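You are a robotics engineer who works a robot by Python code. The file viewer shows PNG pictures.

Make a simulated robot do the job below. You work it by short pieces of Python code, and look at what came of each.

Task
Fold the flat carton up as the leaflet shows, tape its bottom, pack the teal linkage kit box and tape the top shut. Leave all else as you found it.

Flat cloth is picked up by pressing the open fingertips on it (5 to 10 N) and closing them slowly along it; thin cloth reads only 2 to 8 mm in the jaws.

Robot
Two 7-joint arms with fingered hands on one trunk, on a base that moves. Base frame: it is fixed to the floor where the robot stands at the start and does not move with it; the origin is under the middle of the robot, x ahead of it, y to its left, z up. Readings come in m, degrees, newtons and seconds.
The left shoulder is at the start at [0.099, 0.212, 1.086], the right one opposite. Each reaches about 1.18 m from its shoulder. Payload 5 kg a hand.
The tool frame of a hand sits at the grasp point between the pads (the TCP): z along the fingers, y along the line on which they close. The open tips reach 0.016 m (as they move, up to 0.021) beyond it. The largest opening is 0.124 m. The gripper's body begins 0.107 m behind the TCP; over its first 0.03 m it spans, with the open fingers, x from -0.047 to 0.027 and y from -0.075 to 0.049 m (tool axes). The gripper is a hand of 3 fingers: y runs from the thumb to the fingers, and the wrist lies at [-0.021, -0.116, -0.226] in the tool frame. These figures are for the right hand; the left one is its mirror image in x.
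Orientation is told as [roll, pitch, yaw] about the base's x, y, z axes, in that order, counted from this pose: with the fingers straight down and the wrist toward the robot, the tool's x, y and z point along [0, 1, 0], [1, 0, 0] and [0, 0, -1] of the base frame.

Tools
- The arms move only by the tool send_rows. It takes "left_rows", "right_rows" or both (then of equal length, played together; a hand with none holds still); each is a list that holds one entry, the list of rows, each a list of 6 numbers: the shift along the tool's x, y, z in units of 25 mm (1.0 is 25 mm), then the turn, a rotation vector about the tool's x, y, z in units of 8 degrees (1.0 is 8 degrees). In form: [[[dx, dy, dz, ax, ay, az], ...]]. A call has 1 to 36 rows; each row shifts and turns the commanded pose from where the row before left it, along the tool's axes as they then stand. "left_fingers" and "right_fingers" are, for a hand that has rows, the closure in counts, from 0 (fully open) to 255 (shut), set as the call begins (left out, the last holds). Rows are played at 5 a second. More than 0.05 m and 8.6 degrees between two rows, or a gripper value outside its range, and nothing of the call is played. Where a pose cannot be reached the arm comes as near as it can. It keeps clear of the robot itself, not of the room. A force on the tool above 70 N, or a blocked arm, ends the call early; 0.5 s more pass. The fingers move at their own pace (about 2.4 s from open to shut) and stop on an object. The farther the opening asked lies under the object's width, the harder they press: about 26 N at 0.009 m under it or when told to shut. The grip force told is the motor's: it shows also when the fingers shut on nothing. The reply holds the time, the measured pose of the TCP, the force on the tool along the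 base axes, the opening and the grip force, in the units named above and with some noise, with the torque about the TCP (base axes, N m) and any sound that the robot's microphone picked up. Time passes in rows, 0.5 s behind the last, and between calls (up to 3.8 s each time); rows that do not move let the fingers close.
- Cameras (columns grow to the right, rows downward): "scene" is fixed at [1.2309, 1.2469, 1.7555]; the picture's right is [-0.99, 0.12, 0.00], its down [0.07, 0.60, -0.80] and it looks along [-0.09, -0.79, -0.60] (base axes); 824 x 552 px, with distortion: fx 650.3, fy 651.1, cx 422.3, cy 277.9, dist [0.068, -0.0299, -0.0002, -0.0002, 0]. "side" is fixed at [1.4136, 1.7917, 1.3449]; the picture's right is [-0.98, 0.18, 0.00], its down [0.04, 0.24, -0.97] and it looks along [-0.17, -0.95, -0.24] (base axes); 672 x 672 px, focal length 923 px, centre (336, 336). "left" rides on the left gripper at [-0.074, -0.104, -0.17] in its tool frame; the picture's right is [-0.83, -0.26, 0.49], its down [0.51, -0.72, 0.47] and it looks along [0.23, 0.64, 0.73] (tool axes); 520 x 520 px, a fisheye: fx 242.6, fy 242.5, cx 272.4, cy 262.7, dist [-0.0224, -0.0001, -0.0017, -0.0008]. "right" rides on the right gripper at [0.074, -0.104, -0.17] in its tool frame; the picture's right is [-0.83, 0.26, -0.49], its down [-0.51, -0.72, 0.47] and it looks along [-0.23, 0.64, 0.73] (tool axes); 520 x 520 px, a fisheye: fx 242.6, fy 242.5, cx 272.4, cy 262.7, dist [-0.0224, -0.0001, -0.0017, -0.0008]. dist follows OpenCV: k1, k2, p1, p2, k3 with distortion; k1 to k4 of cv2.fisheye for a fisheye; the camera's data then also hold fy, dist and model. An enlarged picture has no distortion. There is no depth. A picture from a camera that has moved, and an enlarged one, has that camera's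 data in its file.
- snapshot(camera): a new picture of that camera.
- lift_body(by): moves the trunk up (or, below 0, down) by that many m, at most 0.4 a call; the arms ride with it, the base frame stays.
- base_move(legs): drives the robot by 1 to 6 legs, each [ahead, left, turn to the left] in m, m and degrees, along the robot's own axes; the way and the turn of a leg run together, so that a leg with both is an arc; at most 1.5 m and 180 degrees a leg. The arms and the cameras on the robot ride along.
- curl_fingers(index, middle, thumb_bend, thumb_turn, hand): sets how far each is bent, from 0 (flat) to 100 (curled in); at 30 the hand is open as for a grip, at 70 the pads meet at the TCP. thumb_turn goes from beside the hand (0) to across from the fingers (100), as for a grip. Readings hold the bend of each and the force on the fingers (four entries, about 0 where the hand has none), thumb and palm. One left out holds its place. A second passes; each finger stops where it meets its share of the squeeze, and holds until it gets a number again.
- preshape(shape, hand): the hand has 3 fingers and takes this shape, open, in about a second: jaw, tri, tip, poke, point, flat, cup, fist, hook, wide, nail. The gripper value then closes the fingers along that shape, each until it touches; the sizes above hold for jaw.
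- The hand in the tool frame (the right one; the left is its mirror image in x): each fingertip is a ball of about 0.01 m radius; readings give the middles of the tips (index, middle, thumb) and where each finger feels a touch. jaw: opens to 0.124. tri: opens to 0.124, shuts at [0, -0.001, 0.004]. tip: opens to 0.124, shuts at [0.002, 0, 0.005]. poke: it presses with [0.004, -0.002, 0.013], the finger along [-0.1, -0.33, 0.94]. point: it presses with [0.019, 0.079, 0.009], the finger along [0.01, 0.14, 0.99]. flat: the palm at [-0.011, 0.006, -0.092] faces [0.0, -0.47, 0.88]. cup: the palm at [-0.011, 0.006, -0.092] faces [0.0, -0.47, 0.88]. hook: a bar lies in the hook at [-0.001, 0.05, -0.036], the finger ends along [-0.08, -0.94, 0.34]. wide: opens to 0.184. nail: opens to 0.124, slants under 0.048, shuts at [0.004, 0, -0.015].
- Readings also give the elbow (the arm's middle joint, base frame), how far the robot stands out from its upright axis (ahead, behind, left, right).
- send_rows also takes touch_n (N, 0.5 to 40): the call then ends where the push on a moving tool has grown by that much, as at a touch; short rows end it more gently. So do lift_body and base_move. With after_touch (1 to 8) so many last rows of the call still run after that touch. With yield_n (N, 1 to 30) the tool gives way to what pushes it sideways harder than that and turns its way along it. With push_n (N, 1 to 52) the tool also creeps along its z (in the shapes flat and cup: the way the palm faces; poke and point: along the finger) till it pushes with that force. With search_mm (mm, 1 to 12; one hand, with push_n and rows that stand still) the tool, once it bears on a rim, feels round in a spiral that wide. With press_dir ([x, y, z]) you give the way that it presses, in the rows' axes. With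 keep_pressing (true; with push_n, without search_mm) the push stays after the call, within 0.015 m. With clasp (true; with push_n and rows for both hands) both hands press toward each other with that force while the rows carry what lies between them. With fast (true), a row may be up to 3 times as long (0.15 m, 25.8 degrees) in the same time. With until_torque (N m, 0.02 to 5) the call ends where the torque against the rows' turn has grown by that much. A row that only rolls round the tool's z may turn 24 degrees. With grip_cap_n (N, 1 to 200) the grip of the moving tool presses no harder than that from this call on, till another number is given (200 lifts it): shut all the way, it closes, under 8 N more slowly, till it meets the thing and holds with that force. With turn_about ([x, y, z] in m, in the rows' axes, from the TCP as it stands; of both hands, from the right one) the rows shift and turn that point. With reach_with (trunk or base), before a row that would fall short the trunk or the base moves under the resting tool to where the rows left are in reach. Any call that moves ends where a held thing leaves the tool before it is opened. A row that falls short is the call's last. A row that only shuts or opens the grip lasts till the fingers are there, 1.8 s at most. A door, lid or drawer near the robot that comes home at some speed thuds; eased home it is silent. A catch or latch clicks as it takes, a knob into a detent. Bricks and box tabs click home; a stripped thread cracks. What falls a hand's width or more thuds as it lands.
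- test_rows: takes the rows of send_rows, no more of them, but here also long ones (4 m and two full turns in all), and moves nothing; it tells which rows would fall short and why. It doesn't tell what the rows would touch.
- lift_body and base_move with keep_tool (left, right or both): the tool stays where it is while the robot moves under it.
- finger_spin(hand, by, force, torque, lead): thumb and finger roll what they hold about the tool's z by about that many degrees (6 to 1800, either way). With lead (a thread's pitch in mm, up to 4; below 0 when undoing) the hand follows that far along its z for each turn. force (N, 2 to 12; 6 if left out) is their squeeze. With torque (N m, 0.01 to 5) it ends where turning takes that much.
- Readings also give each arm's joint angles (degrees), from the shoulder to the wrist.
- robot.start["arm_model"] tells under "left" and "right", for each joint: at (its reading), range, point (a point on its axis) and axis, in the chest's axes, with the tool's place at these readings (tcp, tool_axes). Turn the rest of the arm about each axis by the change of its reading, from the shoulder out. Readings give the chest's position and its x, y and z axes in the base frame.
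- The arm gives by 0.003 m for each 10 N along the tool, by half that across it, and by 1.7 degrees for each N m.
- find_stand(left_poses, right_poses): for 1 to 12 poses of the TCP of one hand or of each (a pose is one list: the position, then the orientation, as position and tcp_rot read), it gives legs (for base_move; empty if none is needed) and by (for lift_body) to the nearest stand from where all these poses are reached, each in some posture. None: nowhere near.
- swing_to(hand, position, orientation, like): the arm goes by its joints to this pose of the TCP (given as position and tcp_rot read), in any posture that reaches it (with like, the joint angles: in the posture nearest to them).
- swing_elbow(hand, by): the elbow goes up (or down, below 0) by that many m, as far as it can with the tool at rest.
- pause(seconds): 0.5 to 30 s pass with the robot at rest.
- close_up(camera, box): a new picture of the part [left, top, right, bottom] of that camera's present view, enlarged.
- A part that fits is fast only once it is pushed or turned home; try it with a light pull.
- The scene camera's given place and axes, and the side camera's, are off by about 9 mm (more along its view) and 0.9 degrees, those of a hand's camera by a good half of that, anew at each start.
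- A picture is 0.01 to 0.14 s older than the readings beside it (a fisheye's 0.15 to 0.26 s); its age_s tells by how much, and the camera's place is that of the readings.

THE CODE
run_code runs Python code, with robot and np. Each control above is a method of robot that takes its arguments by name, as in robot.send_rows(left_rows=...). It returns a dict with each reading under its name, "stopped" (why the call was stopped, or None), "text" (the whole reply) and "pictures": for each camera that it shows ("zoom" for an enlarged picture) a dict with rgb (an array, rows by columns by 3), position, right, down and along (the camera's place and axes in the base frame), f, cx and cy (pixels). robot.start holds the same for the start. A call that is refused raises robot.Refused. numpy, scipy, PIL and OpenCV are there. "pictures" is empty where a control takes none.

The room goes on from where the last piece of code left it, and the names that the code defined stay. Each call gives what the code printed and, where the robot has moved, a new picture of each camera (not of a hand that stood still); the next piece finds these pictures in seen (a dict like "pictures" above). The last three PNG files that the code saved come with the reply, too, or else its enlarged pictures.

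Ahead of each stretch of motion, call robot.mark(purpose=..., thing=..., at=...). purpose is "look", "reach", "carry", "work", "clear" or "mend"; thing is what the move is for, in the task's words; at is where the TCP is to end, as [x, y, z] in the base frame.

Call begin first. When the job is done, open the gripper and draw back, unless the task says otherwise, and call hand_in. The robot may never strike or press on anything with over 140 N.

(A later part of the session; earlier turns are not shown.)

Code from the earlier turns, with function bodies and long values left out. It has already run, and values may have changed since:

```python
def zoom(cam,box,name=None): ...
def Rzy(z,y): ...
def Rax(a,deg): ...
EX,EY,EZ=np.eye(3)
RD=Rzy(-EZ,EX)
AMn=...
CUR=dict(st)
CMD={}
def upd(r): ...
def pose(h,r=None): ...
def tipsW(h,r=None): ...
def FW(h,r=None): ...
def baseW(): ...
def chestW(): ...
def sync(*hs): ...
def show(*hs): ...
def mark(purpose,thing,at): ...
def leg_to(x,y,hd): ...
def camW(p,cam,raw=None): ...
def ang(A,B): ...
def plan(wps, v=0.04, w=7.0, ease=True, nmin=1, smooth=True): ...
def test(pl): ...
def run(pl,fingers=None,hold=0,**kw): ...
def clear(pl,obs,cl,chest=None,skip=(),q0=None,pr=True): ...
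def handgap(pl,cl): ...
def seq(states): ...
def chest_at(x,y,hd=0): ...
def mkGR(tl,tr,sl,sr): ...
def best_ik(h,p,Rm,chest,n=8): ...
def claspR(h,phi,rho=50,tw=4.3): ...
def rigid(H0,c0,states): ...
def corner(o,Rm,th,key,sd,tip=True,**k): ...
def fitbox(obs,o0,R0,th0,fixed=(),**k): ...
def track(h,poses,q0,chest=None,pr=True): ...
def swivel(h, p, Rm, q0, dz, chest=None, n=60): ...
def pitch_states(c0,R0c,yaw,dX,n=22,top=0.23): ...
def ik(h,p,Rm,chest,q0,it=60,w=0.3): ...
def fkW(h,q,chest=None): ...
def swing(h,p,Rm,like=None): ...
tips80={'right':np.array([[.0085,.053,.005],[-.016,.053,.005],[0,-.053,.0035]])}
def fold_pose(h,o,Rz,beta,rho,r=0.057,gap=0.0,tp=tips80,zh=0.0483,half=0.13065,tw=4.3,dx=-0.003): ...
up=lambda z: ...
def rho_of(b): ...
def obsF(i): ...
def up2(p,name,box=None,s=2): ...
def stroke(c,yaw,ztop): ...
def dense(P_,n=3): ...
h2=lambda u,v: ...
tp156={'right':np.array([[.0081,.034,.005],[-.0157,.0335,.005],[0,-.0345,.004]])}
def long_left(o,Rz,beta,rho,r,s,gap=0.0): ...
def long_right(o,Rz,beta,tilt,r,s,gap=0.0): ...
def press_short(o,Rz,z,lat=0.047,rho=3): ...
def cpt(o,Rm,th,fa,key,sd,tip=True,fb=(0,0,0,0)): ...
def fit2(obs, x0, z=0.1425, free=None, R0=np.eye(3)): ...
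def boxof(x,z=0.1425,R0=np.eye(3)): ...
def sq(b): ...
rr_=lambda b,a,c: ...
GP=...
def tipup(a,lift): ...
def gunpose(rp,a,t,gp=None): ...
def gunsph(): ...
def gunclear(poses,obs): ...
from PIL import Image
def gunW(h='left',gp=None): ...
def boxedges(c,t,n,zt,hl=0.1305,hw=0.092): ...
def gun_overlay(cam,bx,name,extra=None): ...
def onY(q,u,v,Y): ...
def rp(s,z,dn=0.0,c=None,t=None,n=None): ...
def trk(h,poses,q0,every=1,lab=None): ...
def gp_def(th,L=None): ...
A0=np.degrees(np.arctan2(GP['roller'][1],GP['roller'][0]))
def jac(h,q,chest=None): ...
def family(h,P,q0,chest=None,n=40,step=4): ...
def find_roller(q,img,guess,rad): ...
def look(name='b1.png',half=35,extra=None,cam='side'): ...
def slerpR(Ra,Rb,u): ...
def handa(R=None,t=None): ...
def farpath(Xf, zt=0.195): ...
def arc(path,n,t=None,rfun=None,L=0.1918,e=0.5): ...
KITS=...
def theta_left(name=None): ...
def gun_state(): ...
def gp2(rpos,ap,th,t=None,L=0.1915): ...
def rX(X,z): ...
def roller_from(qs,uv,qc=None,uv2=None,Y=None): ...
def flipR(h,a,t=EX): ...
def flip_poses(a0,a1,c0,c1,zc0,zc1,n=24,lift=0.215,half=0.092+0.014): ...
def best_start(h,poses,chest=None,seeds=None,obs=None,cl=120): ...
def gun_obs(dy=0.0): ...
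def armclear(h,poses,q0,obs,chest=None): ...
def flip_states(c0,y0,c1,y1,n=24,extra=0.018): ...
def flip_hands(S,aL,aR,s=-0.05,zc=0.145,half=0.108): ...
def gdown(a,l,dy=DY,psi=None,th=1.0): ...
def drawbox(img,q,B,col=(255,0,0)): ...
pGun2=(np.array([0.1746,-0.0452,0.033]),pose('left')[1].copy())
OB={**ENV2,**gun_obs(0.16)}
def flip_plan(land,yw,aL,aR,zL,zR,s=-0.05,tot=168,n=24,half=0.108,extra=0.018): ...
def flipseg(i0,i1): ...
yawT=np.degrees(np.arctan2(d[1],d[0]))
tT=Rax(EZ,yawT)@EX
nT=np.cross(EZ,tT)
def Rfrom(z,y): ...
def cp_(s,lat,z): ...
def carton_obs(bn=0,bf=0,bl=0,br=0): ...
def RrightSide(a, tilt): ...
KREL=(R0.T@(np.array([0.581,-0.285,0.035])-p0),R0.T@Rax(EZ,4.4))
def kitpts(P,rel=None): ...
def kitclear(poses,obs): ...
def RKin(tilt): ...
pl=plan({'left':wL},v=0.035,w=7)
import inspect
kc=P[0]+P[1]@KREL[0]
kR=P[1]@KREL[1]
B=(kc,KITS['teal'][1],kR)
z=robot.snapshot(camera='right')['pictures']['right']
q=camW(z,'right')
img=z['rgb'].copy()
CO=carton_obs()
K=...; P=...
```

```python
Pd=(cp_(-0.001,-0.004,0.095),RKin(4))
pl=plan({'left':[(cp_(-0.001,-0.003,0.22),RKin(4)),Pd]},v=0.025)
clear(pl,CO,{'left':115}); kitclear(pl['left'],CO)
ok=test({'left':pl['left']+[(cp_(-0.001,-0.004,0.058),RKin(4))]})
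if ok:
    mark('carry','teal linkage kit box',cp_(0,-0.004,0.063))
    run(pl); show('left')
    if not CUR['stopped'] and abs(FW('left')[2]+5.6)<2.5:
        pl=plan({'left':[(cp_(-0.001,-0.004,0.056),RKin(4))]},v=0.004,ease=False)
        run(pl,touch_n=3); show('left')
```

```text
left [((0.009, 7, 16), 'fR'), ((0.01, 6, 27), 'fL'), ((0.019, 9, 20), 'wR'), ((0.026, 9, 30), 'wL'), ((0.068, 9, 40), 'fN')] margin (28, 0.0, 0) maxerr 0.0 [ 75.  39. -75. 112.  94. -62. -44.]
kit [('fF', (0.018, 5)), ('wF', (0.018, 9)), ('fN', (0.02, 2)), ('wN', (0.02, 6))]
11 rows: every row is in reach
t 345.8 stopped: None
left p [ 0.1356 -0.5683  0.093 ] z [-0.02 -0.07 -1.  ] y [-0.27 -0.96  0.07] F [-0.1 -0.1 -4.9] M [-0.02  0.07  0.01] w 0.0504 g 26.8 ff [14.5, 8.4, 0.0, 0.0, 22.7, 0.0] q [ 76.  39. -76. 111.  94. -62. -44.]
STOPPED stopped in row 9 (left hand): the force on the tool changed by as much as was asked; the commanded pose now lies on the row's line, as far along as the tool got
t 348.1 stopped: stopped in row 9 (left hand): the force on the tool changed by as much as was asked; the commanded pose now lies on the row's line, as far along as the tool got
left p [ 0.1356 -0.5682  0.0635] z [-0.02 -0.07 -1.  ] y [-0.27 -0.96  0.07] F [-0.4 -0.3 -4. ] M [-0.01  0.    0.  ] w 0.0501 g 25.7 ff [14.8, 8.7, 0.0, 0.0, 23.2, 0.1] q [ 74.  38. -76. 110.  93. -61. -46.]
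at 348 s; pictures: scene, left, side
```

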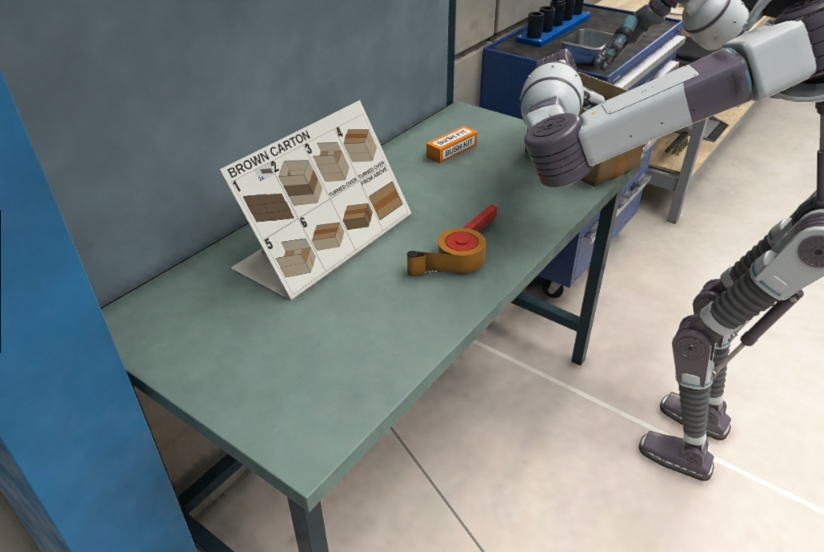

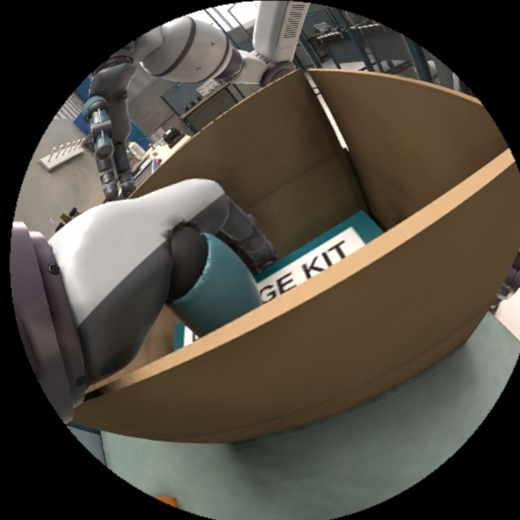

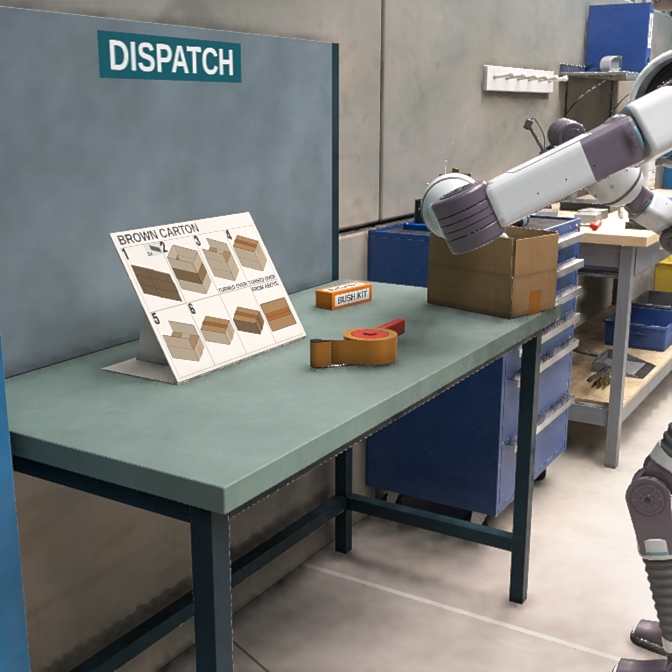

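```python
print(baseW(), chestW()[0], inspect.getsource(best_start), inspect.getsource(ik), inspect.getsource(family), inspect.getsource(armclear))
print(AMn['left']['rg'], AMn['right']['rg'])
print(tips80, tp156, RD)
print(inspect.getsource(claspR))
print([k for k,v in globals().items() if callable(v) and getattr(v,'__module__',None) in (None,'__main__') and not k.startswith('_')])
print(CUR['text'])
```

```text
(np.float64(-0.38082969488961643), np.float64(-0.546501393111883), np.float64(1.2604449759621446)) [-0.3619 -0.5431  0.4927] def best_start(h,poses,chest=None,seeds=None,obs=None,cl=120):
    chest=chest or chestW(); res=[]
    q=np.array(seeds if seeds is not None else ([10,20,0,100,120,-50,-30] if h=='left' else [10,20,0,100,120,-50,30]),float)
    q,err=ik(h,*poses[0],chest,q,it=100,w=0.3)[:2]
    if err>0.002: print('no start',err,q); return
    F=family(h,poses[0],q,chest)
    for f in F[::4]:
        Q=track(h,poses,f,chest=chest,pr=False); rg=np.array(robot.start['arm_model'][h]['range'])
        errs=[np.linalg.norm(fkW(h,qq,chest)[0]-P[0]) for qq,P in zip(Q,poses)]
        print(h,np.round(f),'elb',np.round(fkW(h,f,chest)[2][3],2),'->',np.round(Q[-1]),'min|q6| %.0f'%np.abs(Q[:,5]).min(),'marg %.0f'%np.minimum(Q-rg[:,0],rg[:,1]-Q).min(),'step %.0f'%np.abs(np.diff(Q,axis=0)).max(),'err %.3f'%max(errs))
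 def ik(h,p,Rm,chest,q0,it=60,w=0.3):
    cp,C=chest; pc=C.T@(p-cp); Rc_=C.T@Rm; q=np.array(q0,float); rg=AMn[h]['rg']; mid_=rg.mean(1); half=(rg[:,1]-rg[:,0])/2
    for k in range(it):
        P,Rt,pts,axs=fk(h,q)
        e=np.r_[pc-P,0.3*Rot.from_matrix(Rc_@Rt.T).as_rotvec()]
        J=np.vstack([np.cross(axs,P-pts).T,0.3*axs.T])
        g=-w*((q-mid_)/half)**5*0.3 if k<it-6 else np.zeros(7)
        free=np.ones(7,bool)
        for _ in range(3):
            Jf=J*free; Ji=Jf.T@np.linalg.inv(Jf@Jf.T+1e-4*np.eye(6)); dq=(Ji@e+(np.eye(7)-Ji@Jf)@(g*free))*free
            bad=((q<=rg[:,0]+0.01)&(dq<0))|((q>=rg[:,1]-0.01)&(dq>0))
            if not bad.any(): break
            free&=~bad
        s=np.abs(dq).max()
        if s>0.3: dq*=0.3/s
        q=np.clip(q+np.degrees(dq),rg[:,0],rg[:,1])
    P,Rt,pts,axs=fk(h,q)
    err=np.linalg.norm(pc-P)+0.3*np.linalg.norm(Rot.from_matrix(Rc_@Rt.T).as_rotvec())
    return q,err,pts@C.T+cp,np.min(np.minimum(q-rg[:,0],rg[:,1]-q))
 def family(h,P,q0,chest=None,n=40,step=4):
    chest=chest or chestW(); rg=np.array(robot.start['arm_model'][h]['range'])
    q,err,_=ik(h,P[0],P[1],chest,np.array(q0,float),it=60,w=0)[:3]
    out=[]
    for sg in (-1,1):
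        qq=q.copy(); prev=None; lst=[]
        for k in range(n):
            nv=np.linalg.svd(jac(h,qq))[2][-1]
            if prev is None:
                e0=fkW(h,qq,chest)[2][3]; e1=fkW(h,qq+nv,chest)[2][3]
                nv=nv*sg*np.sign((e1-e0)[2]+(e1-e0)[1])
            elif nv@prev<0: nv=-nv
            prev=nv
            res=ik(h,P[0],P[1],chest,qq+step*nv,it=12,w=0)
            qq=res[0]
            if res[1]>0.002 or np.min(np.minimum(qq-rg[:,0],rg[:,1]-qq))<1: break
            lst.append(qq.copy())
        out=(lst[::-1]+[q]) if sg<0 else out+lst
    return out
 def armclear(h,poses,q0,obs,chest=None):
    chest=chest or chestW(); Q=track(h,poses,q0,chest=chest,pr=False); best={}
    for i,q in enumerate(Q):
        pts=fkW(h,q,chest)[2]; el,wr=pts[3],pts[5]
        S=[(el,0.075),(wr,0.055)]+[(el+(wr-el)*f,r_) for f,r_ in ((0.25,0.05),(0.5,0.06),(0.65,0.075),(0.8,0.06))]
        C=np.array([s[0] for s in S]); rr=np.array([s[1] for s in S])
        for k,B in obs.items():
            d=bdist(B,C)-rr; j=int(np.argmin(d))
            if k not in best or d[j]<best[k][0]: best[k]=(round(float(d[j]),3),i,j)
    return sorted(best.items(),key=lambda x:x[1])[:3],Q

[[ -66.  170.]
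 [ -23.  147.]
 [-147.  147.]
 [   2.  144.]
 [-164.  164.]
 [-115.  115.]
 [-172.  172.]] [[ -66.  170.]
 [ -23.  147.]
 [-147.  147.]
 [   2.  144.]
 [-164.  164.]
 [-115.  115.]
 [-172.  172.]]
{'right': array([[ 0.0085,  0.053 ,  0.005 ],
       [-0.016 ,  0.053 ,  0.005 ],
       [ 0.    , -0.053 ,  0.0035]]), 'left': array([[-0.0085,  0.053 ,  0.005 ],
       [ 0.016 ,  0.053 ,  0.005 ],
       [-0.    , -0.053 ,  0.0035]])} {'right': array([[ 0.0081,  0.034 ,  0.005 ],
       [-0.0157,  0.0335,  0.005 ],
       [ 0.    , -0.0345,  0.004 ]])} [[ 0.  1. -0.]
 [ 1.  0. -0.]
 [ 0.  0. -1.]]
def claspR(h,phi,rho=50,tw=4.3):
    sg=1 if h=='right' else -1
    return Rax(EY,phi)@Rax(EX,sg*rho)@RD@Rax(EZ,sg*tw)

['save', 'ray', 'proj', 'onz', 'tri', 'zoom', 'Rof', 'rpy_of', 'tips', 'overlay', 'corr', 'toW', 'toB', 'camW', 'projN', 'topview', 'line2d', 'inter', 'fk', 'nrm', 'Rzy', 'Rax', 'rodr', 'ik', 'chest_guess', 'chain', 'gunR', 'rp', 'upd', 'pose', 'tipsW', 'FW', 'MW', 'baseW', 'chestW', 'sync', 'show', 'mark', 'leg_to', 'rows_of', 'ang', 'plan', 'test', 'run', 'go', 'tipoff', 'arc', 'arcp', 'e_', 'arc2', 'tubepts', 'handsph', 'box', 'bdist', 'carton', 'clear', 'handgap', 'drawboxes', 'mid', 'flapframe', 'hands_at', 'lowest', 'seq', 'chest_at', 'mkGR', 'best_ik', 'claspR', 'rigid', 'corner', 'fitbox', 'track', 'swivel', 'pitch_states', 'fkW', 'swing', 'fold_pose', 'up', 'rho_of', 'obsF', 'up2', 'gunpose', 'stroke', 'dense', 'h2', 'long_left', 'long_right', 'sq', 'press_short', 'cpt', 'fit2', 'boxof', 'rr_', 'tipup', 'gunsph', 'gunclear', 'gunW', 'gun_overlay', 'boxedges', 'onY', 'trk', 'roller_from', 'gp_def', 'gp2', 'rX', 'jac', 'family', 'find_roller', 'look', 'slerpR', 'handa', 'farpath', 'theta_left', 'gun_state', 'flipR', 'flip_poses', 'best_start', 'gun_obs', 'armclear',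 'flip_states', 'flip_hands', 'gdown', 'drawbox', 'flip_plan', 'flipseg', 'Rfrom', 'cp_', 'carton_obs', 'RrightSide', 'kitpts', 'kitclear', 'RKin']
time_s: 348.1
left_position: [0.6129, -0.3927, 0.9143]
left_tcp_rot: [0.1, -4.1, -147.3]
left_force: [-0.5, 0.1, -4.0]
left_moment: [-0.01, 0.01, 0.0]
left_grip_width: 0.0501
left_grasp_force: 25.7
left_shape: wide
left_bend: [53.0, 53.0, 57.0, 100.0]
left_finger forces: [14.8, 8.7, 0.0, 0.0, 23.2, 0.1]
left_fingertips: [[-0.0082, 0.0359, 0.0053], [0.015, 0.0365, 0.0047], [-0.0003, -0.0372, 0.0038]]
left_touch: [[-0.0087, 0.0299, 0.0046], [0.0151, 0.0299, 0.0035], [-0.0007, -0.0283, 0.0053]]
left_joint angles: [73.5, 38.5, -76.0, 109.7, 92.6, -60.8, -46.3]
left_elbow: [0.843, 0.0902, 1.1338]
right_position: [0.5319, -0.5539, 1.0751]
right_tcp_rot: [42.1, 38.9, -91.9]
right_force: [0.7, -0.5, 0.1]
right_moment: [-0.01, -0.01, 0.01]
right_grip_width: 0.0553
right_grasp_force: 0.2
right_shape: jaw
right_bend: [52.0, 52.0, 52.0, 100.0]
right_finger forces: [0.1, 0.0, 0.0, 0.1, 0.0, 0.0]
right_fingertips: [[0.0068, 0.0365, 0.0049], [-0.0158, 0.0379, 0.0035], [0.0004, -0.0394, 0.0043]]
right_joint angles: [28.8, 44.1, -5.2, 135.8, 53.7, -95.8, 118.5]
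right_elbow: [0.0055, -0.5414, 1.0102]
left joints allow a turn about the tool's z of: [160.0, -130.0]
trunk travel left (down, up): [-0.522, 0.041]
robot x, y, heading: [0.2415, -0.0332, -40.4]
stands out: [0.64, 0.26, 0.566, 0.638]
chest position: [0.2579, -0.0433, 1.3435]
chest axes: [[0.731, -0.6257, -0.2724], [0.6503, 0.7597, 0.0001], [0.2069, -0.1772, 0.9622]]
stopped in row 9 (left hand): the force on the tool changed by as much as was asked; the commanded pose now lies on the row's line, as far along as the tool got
at 348 s; pictures: none, as the robot has not moved
```

```python
PSI=0.0; DN=0.0
print(GP, A0)
ZT=0.1056
TIP255={'right':np.array([[0.008,0.01,0.005],[-0.016,0.01,0.005],[0,-0.011,0.004]])}; TIP255['left']=TIP255['right']*[-1,1,1]
def shortp(h,beta,tilt=20,r=0.075,gap=0.0,lean=8):
    sg=1 if h=='right' else -1          # inward direction = sg*tT
    inw=sg*tT; b=np.radians(beta); u=EZ*np.cos(b)+inw*np.sin(b); nn=-inw*np.cos(b)+EZ*np.sin(b)
    y=sg*nT; z=inw*np.sin(np.radians(tilt))-EZ*np.cos(np.radians(tilt))
    Rm=Rfrom(z,y); Rm=Rm@Rax(EX,lean)
    tt=TIP255[h]@Rm.T; k=1 if h=='right' else 0
    hinge=cp_(-sg*0.1307,0,0.1011)
    return hinge+u*r+nn*(0.0118+gap)-tt[k],Rm
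for lean in (-8,0,8):
  for h in('left','right'):
    print(lean,end=' ');clear({h:[shortp(h,b,lean=lean) for b in (0,30,60,90,103)]},CO,{h:255},chest=False,skip=('fN','fF'))
nearP=[gp2(rp(-0.147,z),180,-7.4) for z in (0.046,0.07,0.1)]
print(nearP[0])
ENV3={k:v for k,v in OB.items() if k not in('teal','roll','handle','nose')}
gunclear(nearP,ENV3); clear({'left':nearP},ENV3,{'left':200},chest=False)
```

```text
{'roller': array([0.188, 0.037, 0.005]), 'roll': array([ 0.0864, -0.024 ,  0.0045]), 'blade': array([0.179 , 0.0123, 0.005 ]), 'tail': array([-0.1017,  0.0008,  0.0039])} 11.133999210646987
-8 left [((0.001, 2, 27), 'fL'), ((0.023, 4, 27), 'wL'), ((0.032, 4, 19), 'wF'), ((0.041, 2, 16), 'fR'), ((0.054, 4, 16), 'wR')] margin None maxerr None [ 74.  38. -76. 110.  93. -61. -46.]
-8 right [((0.001, 2, 27), 'fR'), ((0.02, 4, 27), 'wR'), ((0.031, 4, 7), 'wN'), ((0.041, 2, 4), 'fL'), ((0.054, 4, 4), 'wL')] margin None maxerr None [ 29.  44.  -5. 136.  54. -96. 118.]
0 left [((0.009, 4, 27), 'fL'), ((0.032, 4, 19), 'wF'), ((0.033, 2, 16), 'fR'), ((0.033, 4, 29), 'wL'), ((0.045, 4, 16), 'wR')] margin None maxerr None [ 74.  38. -76. 110.  93. -61. -46.]
0 right [((0.009, 4, 27), 'fR'), ((0.031, 4, 7), 'wN'), ((0.032, 4, 27), 'wR'), ((0.033, 2, 4), 'fL'), ((0.045, 4, 4), 'wL')] margin None maxerr None [ 29.  44.  -5. 136.  54. -96. 118.]
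8 left [((0.018, 4, 27), 'fL'), ((0.026, 4, 4), 'fR'), ((0.032, 4, 19), 'wF'), ((0.035, 4, 16), 'wR'), ((0.039, 4, 30), 'wL')] margin None maxerr None [ 74.  38. -76. 110.  93. -61. -46.]
8 right [((0.018, 4, 27), 'fR'), ((0.026, 4, 4), 'fL'), ((0.031, 4, 7), 'wN'), ((0.035, 4, 4), 'wL'), ((0.038, 4, 30), 'wR')] margin None maxerr None [ 29.  44.  -5. 136.  54. -96. 118.]
(array([-0.1868, -0.4679,  0.046 ]), array([[ 0.9607,  0.0627, -0.2702],
       [-0.2697, -0.0176, -0.9628],
       [-0.0651,  0.9979,  0.    ]]))
gun [((0.047, 0, 33), 'table'), ((0.373, 0, 2), 'cab'), ((0.417, 0, 0), 'bush'), ((0.574, 0, 0), 'leaf')]
left [((0.058, 2, 39), 'table'), ((0.456, 2, 39), 'leaf'), ((0.461, 2, 39), 'leafbase'), ((0.511, 2, 39), 'bush'), ((0.517, 0, 23), 'cab')] margin None maxerr None [ 74.  38. -76. 110.  93. -61. -46.]
at 348 s; pictures: none, as the robot has not moved
```

```python
RzT=Rax(EZ,yawT); oT=cp_(0,0,0.1041-0.0513)
def pressR(z,lat=-0.047,rho=-3): return cp_(0,lat,z),RzT@Rax(EX,-rho)@RD
holdR=(cp_(0.06,0,ZT+0.0135),RzT@Rzy(-EZ,EY))
keysL={'far0':shortp('left',0),'far103':shortp('left',103),'long0':long_left(oT,RzT,0,55,0.07,0.0),'long90':long_left(oT,RzT,88,55,0.07,0.0),'gun':pGun2 if isinstance(pGun2,tuple) else gdown(0,0,psi=0),'near':nearP[0],'near2':nearP[2],'top0':gp2(rp(-0.13,ZT+0.013),116,5.5)}
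keysR={'near0':shortp('right',0),'near103':shortp('right',103),'press':pressR(0.115),'long0':long_right(oT,RzT,0,35,0.07,0.06),'hold':holdR}
print(keysL['gun'])
for (x,y,hd) in [(-0.6,-0.546,1.3),(-0.55,-0.546,1.3),(-0.6,-0.45,-8),(-0.56,-0.38,-15.7),(-0.62,-0.36,-15.7),(-0.6,-0.4,0)]:
    ch=chest_at(x,y,hd); print((x,y,hd))
    for h,K in(('left',keysL),('right',keysR)):
        s=''
        for k,P in K.items():
            best=None
            for q0 in ([10,20,0,100,120,-50,-30],[70,40,-70,110,90,-60,-40],[30,40,0,120,50,-80,100],[40,20,-20,90,0,-60,0],[10,20,0,100,60,60,0]):
                q,err,pts,mg=ik(h,P[0],P[1],ch,np.array(q0,float),it=80,w=0.4)
                sc=mg if err<0.002 else -err*1000
                if best is None or sc>best[0]: best=(sc,q)
            s+=' %s:%.0f'%(k,best[0])
        print('   ',h,s)
```

```text
(array([ 0.1746, -0.0452,  0.033 ]), array([[-0.083 ,  0.9965,  0.0074],
       [ 0.9965,  0.083 , -0.0046],
       [-0.0052,  0.007 , -1.    ]]))
(-0.6, -0.546, 1.3)
    left  far0:-81 far103:-2 long0:55 long90:52 gun:59 near:29 near2:33 top0:23
    right  near0:19 near103:33 press:26 long0:58 hold:52
(-0.55, -0.546, 1.3)
    left  far0:-30 far103:22 long0:46 long90:43 gun:51 near:30 near2:35 top0:17
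    right  near0:12 near103:26 press:23 long0:49 hold:52
(-0.6, -0.45, -8)
    left  far0:-70 far103:20 long0:48 long90:47 gun:47 near:37 near2:42 top0:18
    right  near0:21 near103:36 press:32 long0:63 hold:46
(-0.56, -0.38, -15.7)
    left  far0:-26 far103:37 long0:37 long90:38 gun:34 near:45 near2:39 top0:10
    right  near0:18 near103:34 press:35 long0:57 hold:44
(-0.62, -0.36, -15.7)
    left  far0:-90 far103:-13 long0:47 long90:48 gun:42 near:43 near2:46 top0:18
    right  near0:27 near103:44 press:39 long0:49 hold:42
(-0.6, -0.4, 0)
    left  far0:-117 far103:-39 long0:53 long90:51 gun:49 near:40 near2:45 top0:22
    right  near0:16 near103:31 press:34 long0:60 hold:46
at 348 s; pictures: none, as the robot has not moved
```

```python
def scan(ch,h,K):
    s=''
    for k,P in K.items():
        best=None
        for q0 in ([10,20,0,100,120,-50,-30],[70,40,-70,110,90,-60,-40],[30,40,0,120,50,-80,100],[40,20,-20,90,0,-60,0]):
            q,err,pts,mg=ik(h,P[0],P[1],ch,np.array(q0,float),it=60,w=0.4)
            sc=mg if err<0.002 else -err*1000
            if best is None or sc>best[0]: best=(sc,q)
        rg=AMn[h]['rg']; j=int(np.argmin(np.minimum(best[1]-rg[:,0],rg[:,1]-best[1])))
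        s+=' %s:%.0f(q%d)'%(k,best[0],j+1)
    return s
def shortp(h,beta,tilt=20,r=0.075,gap=0.0,lean=8,yaw=0):
    sg=1 if h=='right' else -1
    inw=sg*tT; b=np.radians(beta); u=EZ*np.cos(b)+inw*np.sin(b); nn=-inw*np.cos(b)+EZ*np.sin(b)
    y=sg*nT; z=inw*np.sin(np.radians(tilt))-EZ*np.cos(np.radians(tilt))
    Rm=Rfrom(z,y)@Rax(EX,lean)@Rax(EZ,yaw)
    tt=TIP255[h]@Rm.T; k=int(np.argmax(tt@inw))
    hinge=cp_(-sg*0.1307,0,0.1011)
    return hinge+u*r+nn*(0.0118+gap)-tt[k],Rm
KL={'far0':shortp('left',0,tilt=12,gap=0.012),'far103':shortp('left',103,tilt=12),'gun':keysL['gun'],'near':nearP[0],'c140':gp2(rp(-0.15,ZT+0.02),140,0),'c93':gp2(rp(-0.135,ZT+0.02),100,0),'top0':keysL['top0']}
KR={'near0':shortp('right',0,tilt=12,gap=0.012),'near103':shortp('right',103,tilt=12),'press':pressR(0.115),'hold':holdR}
for (x,y,hd) in [(-0.55,-0.546,1.3),(-0.52,-0.546,1.3),(-0.52,-0.5,-8),(-0.55,-0.5,-8),(-0.52,-0.45,-15.7),(-0.55,-0.45,-15.7),(-0.52,-0.6,-5)]:
    ch=chest_at(x,y,hd); print((x,y,hd)); print('   L',scan(ch,'left',KL)); print('   R',scan(ch,'right',KR))
```

```text
(-0.55, -0.546, 1.3)
   L  far0:-9(q4) far103:29(q6) gun:51(q4) near:30(q6) c140:19(q4) c93:19(q4) top0:17(q4)
   R  near0:15(q4) near103:30(q4) press:22(q6) hold:52(q6)
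(-0.52, -0.546, 1.3)
   L  far0:21(q6) far103:30(q6) gun:46(q4) near:31(q6) c140:16(q4) c93:15(q4) top0:13(q4)
   R  near0:11(q4) near103:25(q4) press:20(q6) hold:50(q4)
(-0.52, -0.5, -8)
   L  far0:24(q6) far103:33(q6) gun:39(q4) near:36(q6) c140:12(q4) c93:10(q4) top0:8(q4)
   R  near0:13(q4) near103:29(q4) press:24(q6) hold:50(q6)
(-0.55, -0.5, -8)
   L  far0:21(q6) far103:31(q6) gun:43(q4) near:35(q6) c140:15(q4) c93:14(q4) top0:12(q4)
   R  near0:18(q4) near103:33(q4) press:26(q6) hold:49(q6)
(-0.52, -0.45, -15.7)
   L  far0:26(q6) far103:35(q6) gun:32(q4) near:40(q6) c140:9(q4) c93:6(q4) top0:5(q4)
   R  near0:16(q4) near103:32(q4) press:28(q6) hold:47(q2)
(-0.55, -0.45, -15.7)
   L  far0:24(q6) far103:33(q6) gun:36(q4) near:39(q6) c140:12(q4) c93:10(q4) top0:8(q4)
   R  near0:20(q4) near103:37(q4) press:29(q6) hold:44(q2)
(-0.52, -0.6, -5)
   L  far0:23(q6) far103:31(q6) gun:48(q4) near:26(q6) c140:16(q4) c93:13(q4) top0:12(q4)
   R  near0:17(q4) near103:31(q4) press:18(q6) hold:49(q2)
at 348 s; pictures: none, as the robot has not moved
```

```python
mark('clear','teal linkage kit box',cp_(0,0,0.24))
P1=(cp_(-0.001,-0.002,0.0635),RKin(3))
pl={'left':[(0.5*(CMD['left'][0]+P1[0]),RKin(3.5)),P1,P1]}
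run(pl,fingers={'left':157}); show('left')
print(CUR['left_fingertips'])
```

```text
t 349.2 stopped: None
left p [ 0.138  -0.5658  0.0639] z [-0.01 -0.05 -1.  ] y [-0.27 -0.96  0.05] F [-0.5 -0.2  0.1] M [ 0.04  0.03 -0.01] w 0.0645 g 0.0 ff [0.0, 0.0, 0.1, 0.0, 0.0, 0.0] q [ 74.  38. -76. 110.  92. -61. -46.]
[[-0.0073, 0.0421, 0.0051], [0.0152, 0.0426, 0.0055], [0.0006, -0.0438, 0.0031]]
at 349 s; pictures: scene, left, side
```

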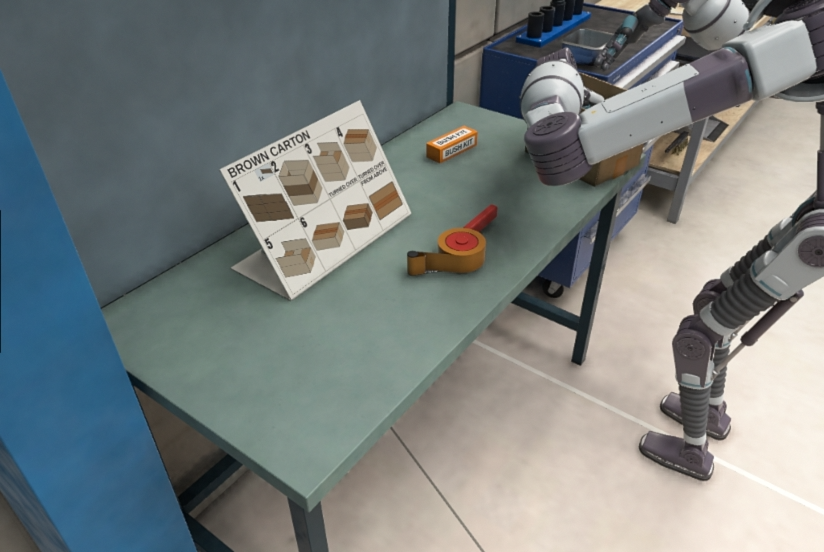

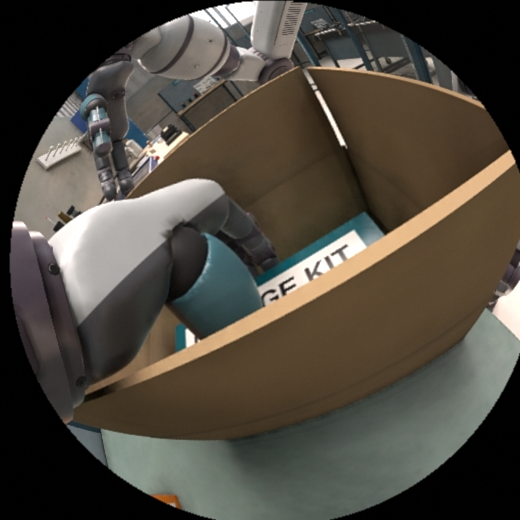

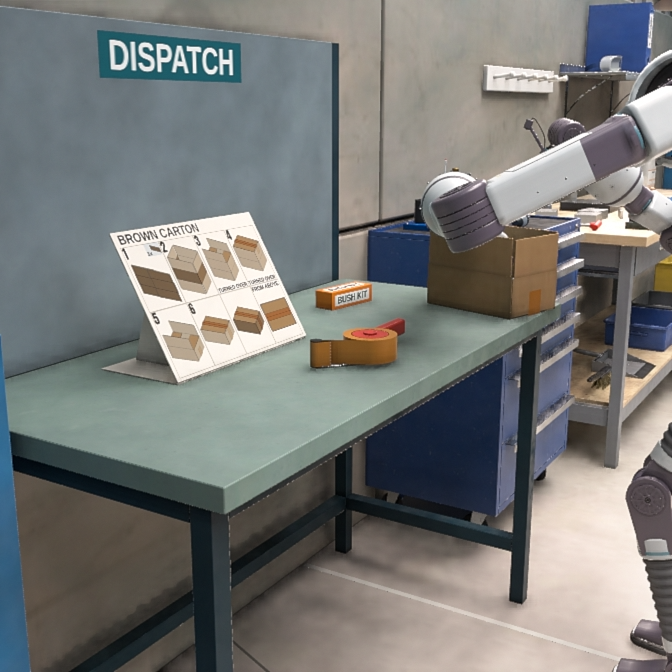

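```python
F0=shortp('left',0,tilt=12,gap=0.012)
pl=plan({'left':[(cp_(0,-0.002,0.11),RKin(3)),(cp_(0.03,-0.002,0.195),RKin(2)),(cp_(0.08,0.0,0.235),slerpR(RKin(2),F0[1],0.5))]},v=0.035)
clear(pl,CO,{'left':115})
lg=leg_to(-0.54,-0.56,-4); print(lg)
if test(pl):
    mark('clear','teal linkage kit box',pl['left'][-1][0])
    run(pl); show()
```

```text
left [((0.009, 0, 27), 'fL'), ((0.01, 0, 16), 'fR'), ((0.017, 0, 19), 'wR'), ((0.02, 0, 27), 'wL'), ((0.038, 7, 23), 'fF')] margin (31, 0.0, 2) maxerr 0.0 [ 90.  29. -72.  98. 104. -79. -39.]
[-0.1588, -0.0172, -5.26]
8 rows: every row is in reach
t 351.4 stopped: None
left p [ 0.2163 -0.5852  0.2366] z [-0.09  0.08 -0.99] y [-0.28 -0.96 -0.06] F [ 0.1 -0.6  0.2] M [-0.01  0.    0.  ] w 0.0707 g 0.1 ff [0.0, 0.0, 0.1, 0.0, 0.1, 0.0] q [ 91.  29. -72.  98. 104. -79. -39.]
right p [ 0.1818 -0.7422  0.2245] z [ 0.22  0.79 -0.58] y [ 0.5  -0.6  -0.63] F [ 1.  -0.6  0.1] M [-0.   -0.01 -0.04] w 0.0553 g 0.0 ff [0.0, 0.0, 0.1, 0.0, 0.0, 0.0] q [ 29.  44.  -5. 136.  54. -96. 118.]
at 351 s; pictures: scene, left, side
```

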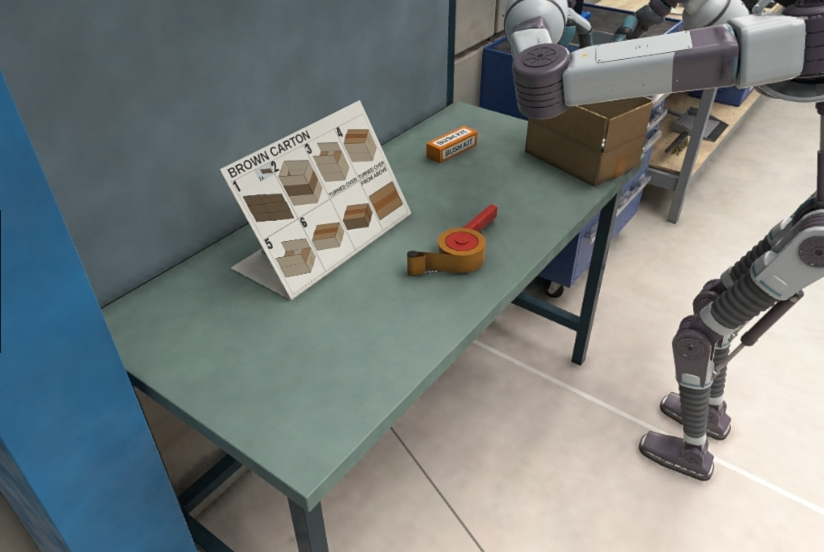

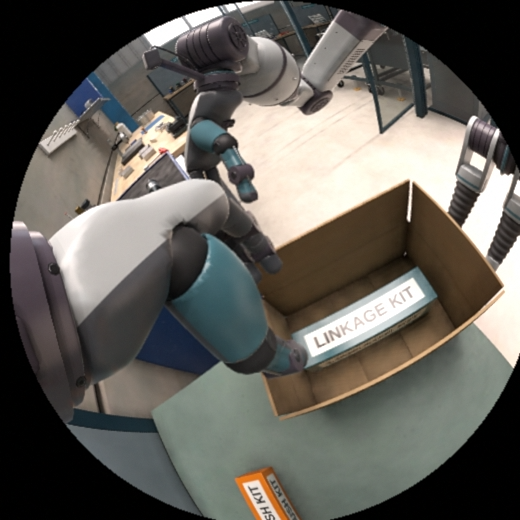

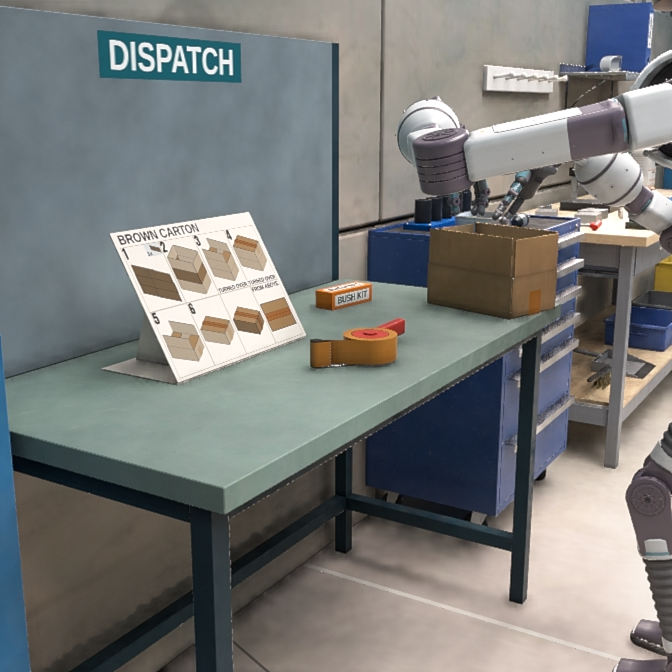

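```python
N0=shortp('right',0,tilt=12,gap=0.012)
mark('reach','carton top short flaps',N0[0])
upd(robot.base_move(legs=[lg],keep_tool='left')); sync(); show(); print(baseW())
z=zoom('left',[230,150,520,440]); q=camW(z,'left'); img=z['rgb'].copy()
for k in('fN','fF','fL','fR'): drawbox(img,q,carton_obs()[k])
drawbox(img,q,(cp_(0,0,0.041),np.array([0.11,0.0275,0.035]),RzT),(0,255,0))
Image.fromarray(img).save('a2.png')
```

```text
t 355.3 stopped: None
left p [ 0.2167 -0.5862  0.2359] z [-0.09  0.08 -0.99] y [-0.28 -0.96 -0.05] F [0.7 0.4 0.3] M [ 0.    0.04 -0.02] w 0.0707 g 0.1 ff [0.0, 0.0, 0.1, 0.0, 0.0, 0.0] q [ 93.  26. -70.  71. 106. -86. -56.]
right p [ 0.0017 -0.8063  0.2251] z [ 0.29  0.76 -0.58] y [ 0.44 -0.64 -0.63] F [ 0.4  0.  -0.1] M [ 0.02 -0.01  0.  ] w 0.0553 g 0.0 ff [0.0, 0.1, 0.1, 0.0, 0.0, 0.0] q [ 29.  44.  -5. 136.  54. -96. 118.]
(np.float64(-0.5397077306209518), np.float64(-0.556284018636379), np.float64(-4.139555024037854))
at 355 s; pictures: scene, right, side, a2.png
```

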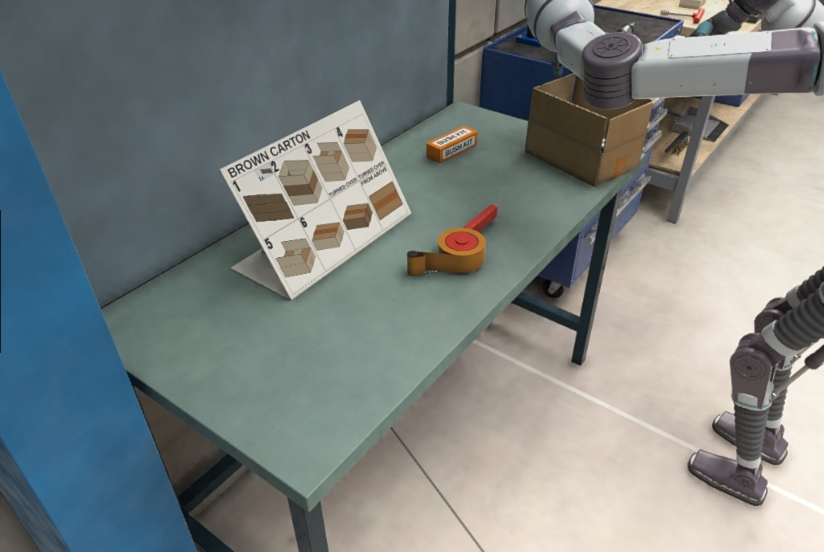

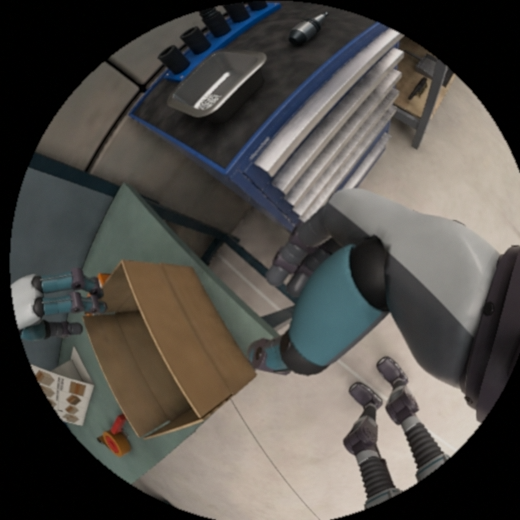

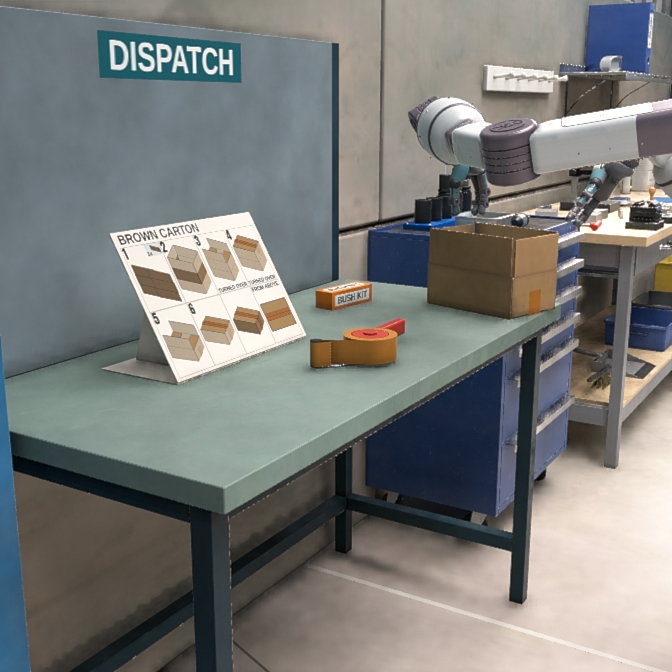

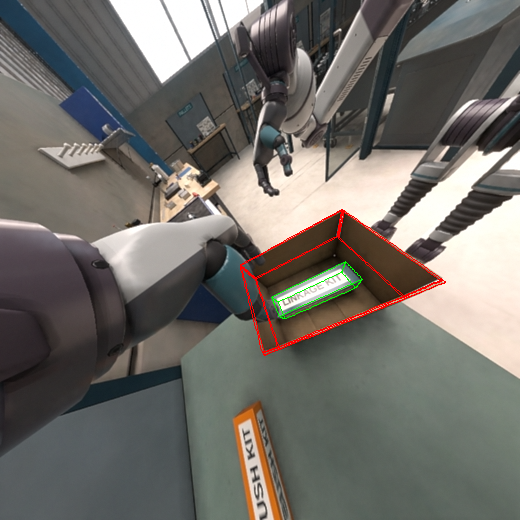

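```python
F0=shortp('left',0,tilt=12,gap=0.010); N0=shortp('right',0,tilt=12,gap=0.010)
pR,RR_=CMD['right']; pL,RL_=CMD['left']
print(ang(RR_,N0[1]), N0, F0)
wR=[(pR*0.6+N0[0]*0.4+np.array([-0.04,0,0.02]),slerpR(RR_,N0[1],0.45)),(N0[0]-tT*0.025-nT*0.04+EZ*0.02,slerpR(RR_,N0[1],0.88)),N0]
wL=[(cp_(0.125,-0.003,0.232),slerpR(RL_,F0[1],0.5)),(F0[0]+tT*0.004+EZ*0.035,slerpR(RL_,F0[1],0.95)),F0]
pl=plan({'left':wL,'right':wR},v=0.035,w=7.5)
def tl(b): return 12+8*min(b,60)/60
fold={h:[shortp(h,b,tilt=tl(b),r=0.076-0.006*b/103) for b in np.r_[0:44:4,48:104:6,103]] for h in('left','right')}
clear(pl,{**ENV3,**CO},{'left':200,'right':180}); print(handgap(pl,{'left':157,'right':140}))
for h in pl: track(h,pl[h]+fold[h],CUR[h+'_joint angles'])
test(pl); test({h:pl[h]+fold[h] for h in pl})
print(handgap(fold,{'left':255,'right':255}))
for h in pl: print(armclear(h,pl[h]+fold[h],CUR[h+'_joint angles'],{**ENV3,**CO})[0])
```

```text
155.5011442870828 (array([-0.0279, -0.5272,  0.179 ]), array([[-0.9418,  0.2955,  0.1606],
       [ 0.2643,  0.9456, -0.1896],
       [-0.2079, -0.1361, -0.9686]])) (array([ 0.2958, -0.599 ,  0.1806]), array([[ 0.9418, -0.2955, -0.1606],
       [-0.2643, -0.9456,  0.1896],
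       [-0.2079, -0.1361, -0.9686]]))
left [((0.008, 22, 11), 'fF'), ((0.042, 22, 4), 'fR'), ((0.043, 22, 30), 'fL'), ((0.064, 22, 11), 'wF'), ((0.088, 22, 33), 'wL')] margin (20, 0.0, 18) maxerr 0.0 [ 96.   9. -75.  37. 104. -93. -71.]
right [((0.009, 22, 23), 'fN'), ((0.013, 15, 23), 'fR'), ((0.041, 22, 18), 'fL'), ((0.064, 22, 23), 'wN'), ((0.087, 22, 33), 'wR')] margin (5, 0.0, 5) maxerr 0.0 [ 73.  30. -66. 127.  56. -83.   4.]
(0.193, 9)
left end [ 88.  18. -77.  55. 106. -92. -61.] max step 5 min|q6| 86 max err 0.000 margins [ 72.  32.  70.  35.  57.  20. 101.]
right end [ 69.  32. -69. 117.  45. -73.  -7.] max step 7 min|q6| 73 max err 0.000 margins [ 95.  52.  78.   5. 107.  20.  55.]
23 rows: every row is in reach
45 rows: every row is in reach
(0.097, 19)
[('fL', (0.071, 44, 4)), ('fF', (0.077, 44, 1)), ('fN', (0.129, 44, 3))]
[('fR', (0.08, 44, 1)), ('fN', (0.083, 44, 1)), ('wR', (0.167, 44, 5))]
at 355 s; pictures: scene, side
```

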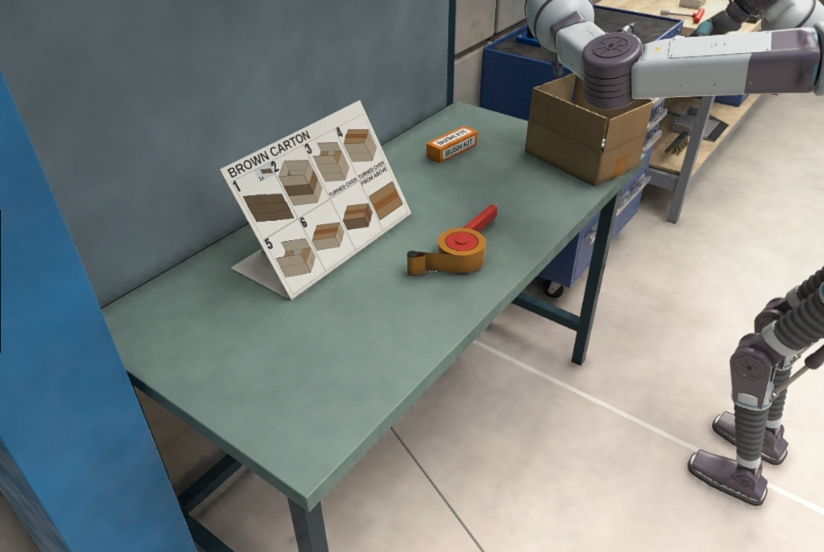

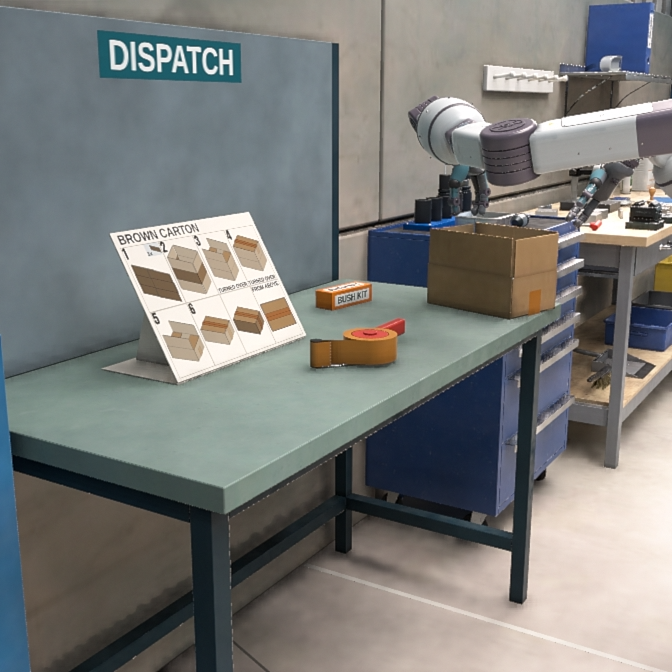

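```python
wR=[(pR*0.6+N0[0]*0.4+np.array([-0.035,0,0.025]),slerpR(RR_,N0[1],0.45)),(N0[0]-tT*0.028-nT*0.04+EZ*0.03,slerpR(RR_,N0[1],0.88)),N0]
pl=plan({'left':wL,'right':wR},v=0.035,w=7.8)
clear(pl,{**ENV3,**CO},{'left':240,'right':240})
if test(pl):
    mark('reach','carton top short flaps',N0[0])
    run(pl,fingers={'left':255,'right':255}); show()
    print(CUR['left_fingertips'],CUR['right_fingertips'])
    for h in pl: print(h,[((t_-cp_(0,0,0))@np.c_[tT,nT,EZ]).round(4) for t_ in tipsW(h)])
```

```text
left [((0.009, 21, 11), 'fF'), ((0.044, 21, 4), 'fR'), ((0.048, 21, 30), 'fL'), ((0.066, 21, 11), 'wF'), ((0.092, 21, 33), 'wL')] margin (20, 0.0, 17) maxerr 0.0 [ 96.   9. -75.  37. 104. -93. -71.]
right [((0.01, 21, 23), 'fN'), ((0.025, 14, 22), 'fR'), ((0.045, 21, 16), 'fL'), ((0.066, 21, 23), 'wN'), ((0.094, 21, 33), 'wR')] margin (5, 0.0, 8) maxerr 0.0 [ 73.  30. -66. 127.  56. -83.   4.]
22 rows: every row is in reach
t 360.1 stopped: None
left p [ 0.2954 -0.5991  0.1812] z [-0.16  0.19 -0.97] y [-0.29 -0.95 -0.14] F [-0.8 -0.8  0.7] M [0.01 0.02 0.02] w 0.0 g 25.8 ff [0.0, 0.0, 0.0, 0.0, 0.0, 0.1] q [ 96.   9. -74.  36. 104. -94. -71.]
right p [-0.0291 -0.5269  0.1814] z [ 0.16 -0.19 -0.97] y [ 0.3   0.94 -0.13] F [-0.2  0.6 -0.5] M [-0.04 -0.05  0.02] w 0.0 g 26.1 ff [0.0, 0.0, 0.0, 0.1, 0.0, 0.1] q [ 68.  28. -60. 127.  54. -88.   1.]
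[[-0.0043, 0.0055, 0.004], [0.0156, 0.0024, 0.0026], [0.0017, -0.0075, 0.0019]] [[0.007, 0.005, 0.004], [-0.015, 0.0013, 0.0032], [-0.0006, -0.0067, 0.0026]]
left [array([0.1561, 0.004 , 0.1775]), array([0.1759, 0.007 , 0.175 ]), array([0.1627, 0.0166, 0.18  ])]
right [array([-0.1766, -0.0048,  0.1754]), array([-0.1554, -0.0084,  0.1812]), array([-0.1698, -0.0162,  0.1799])]
at 360 s; pictures: scene, right, left, side
```

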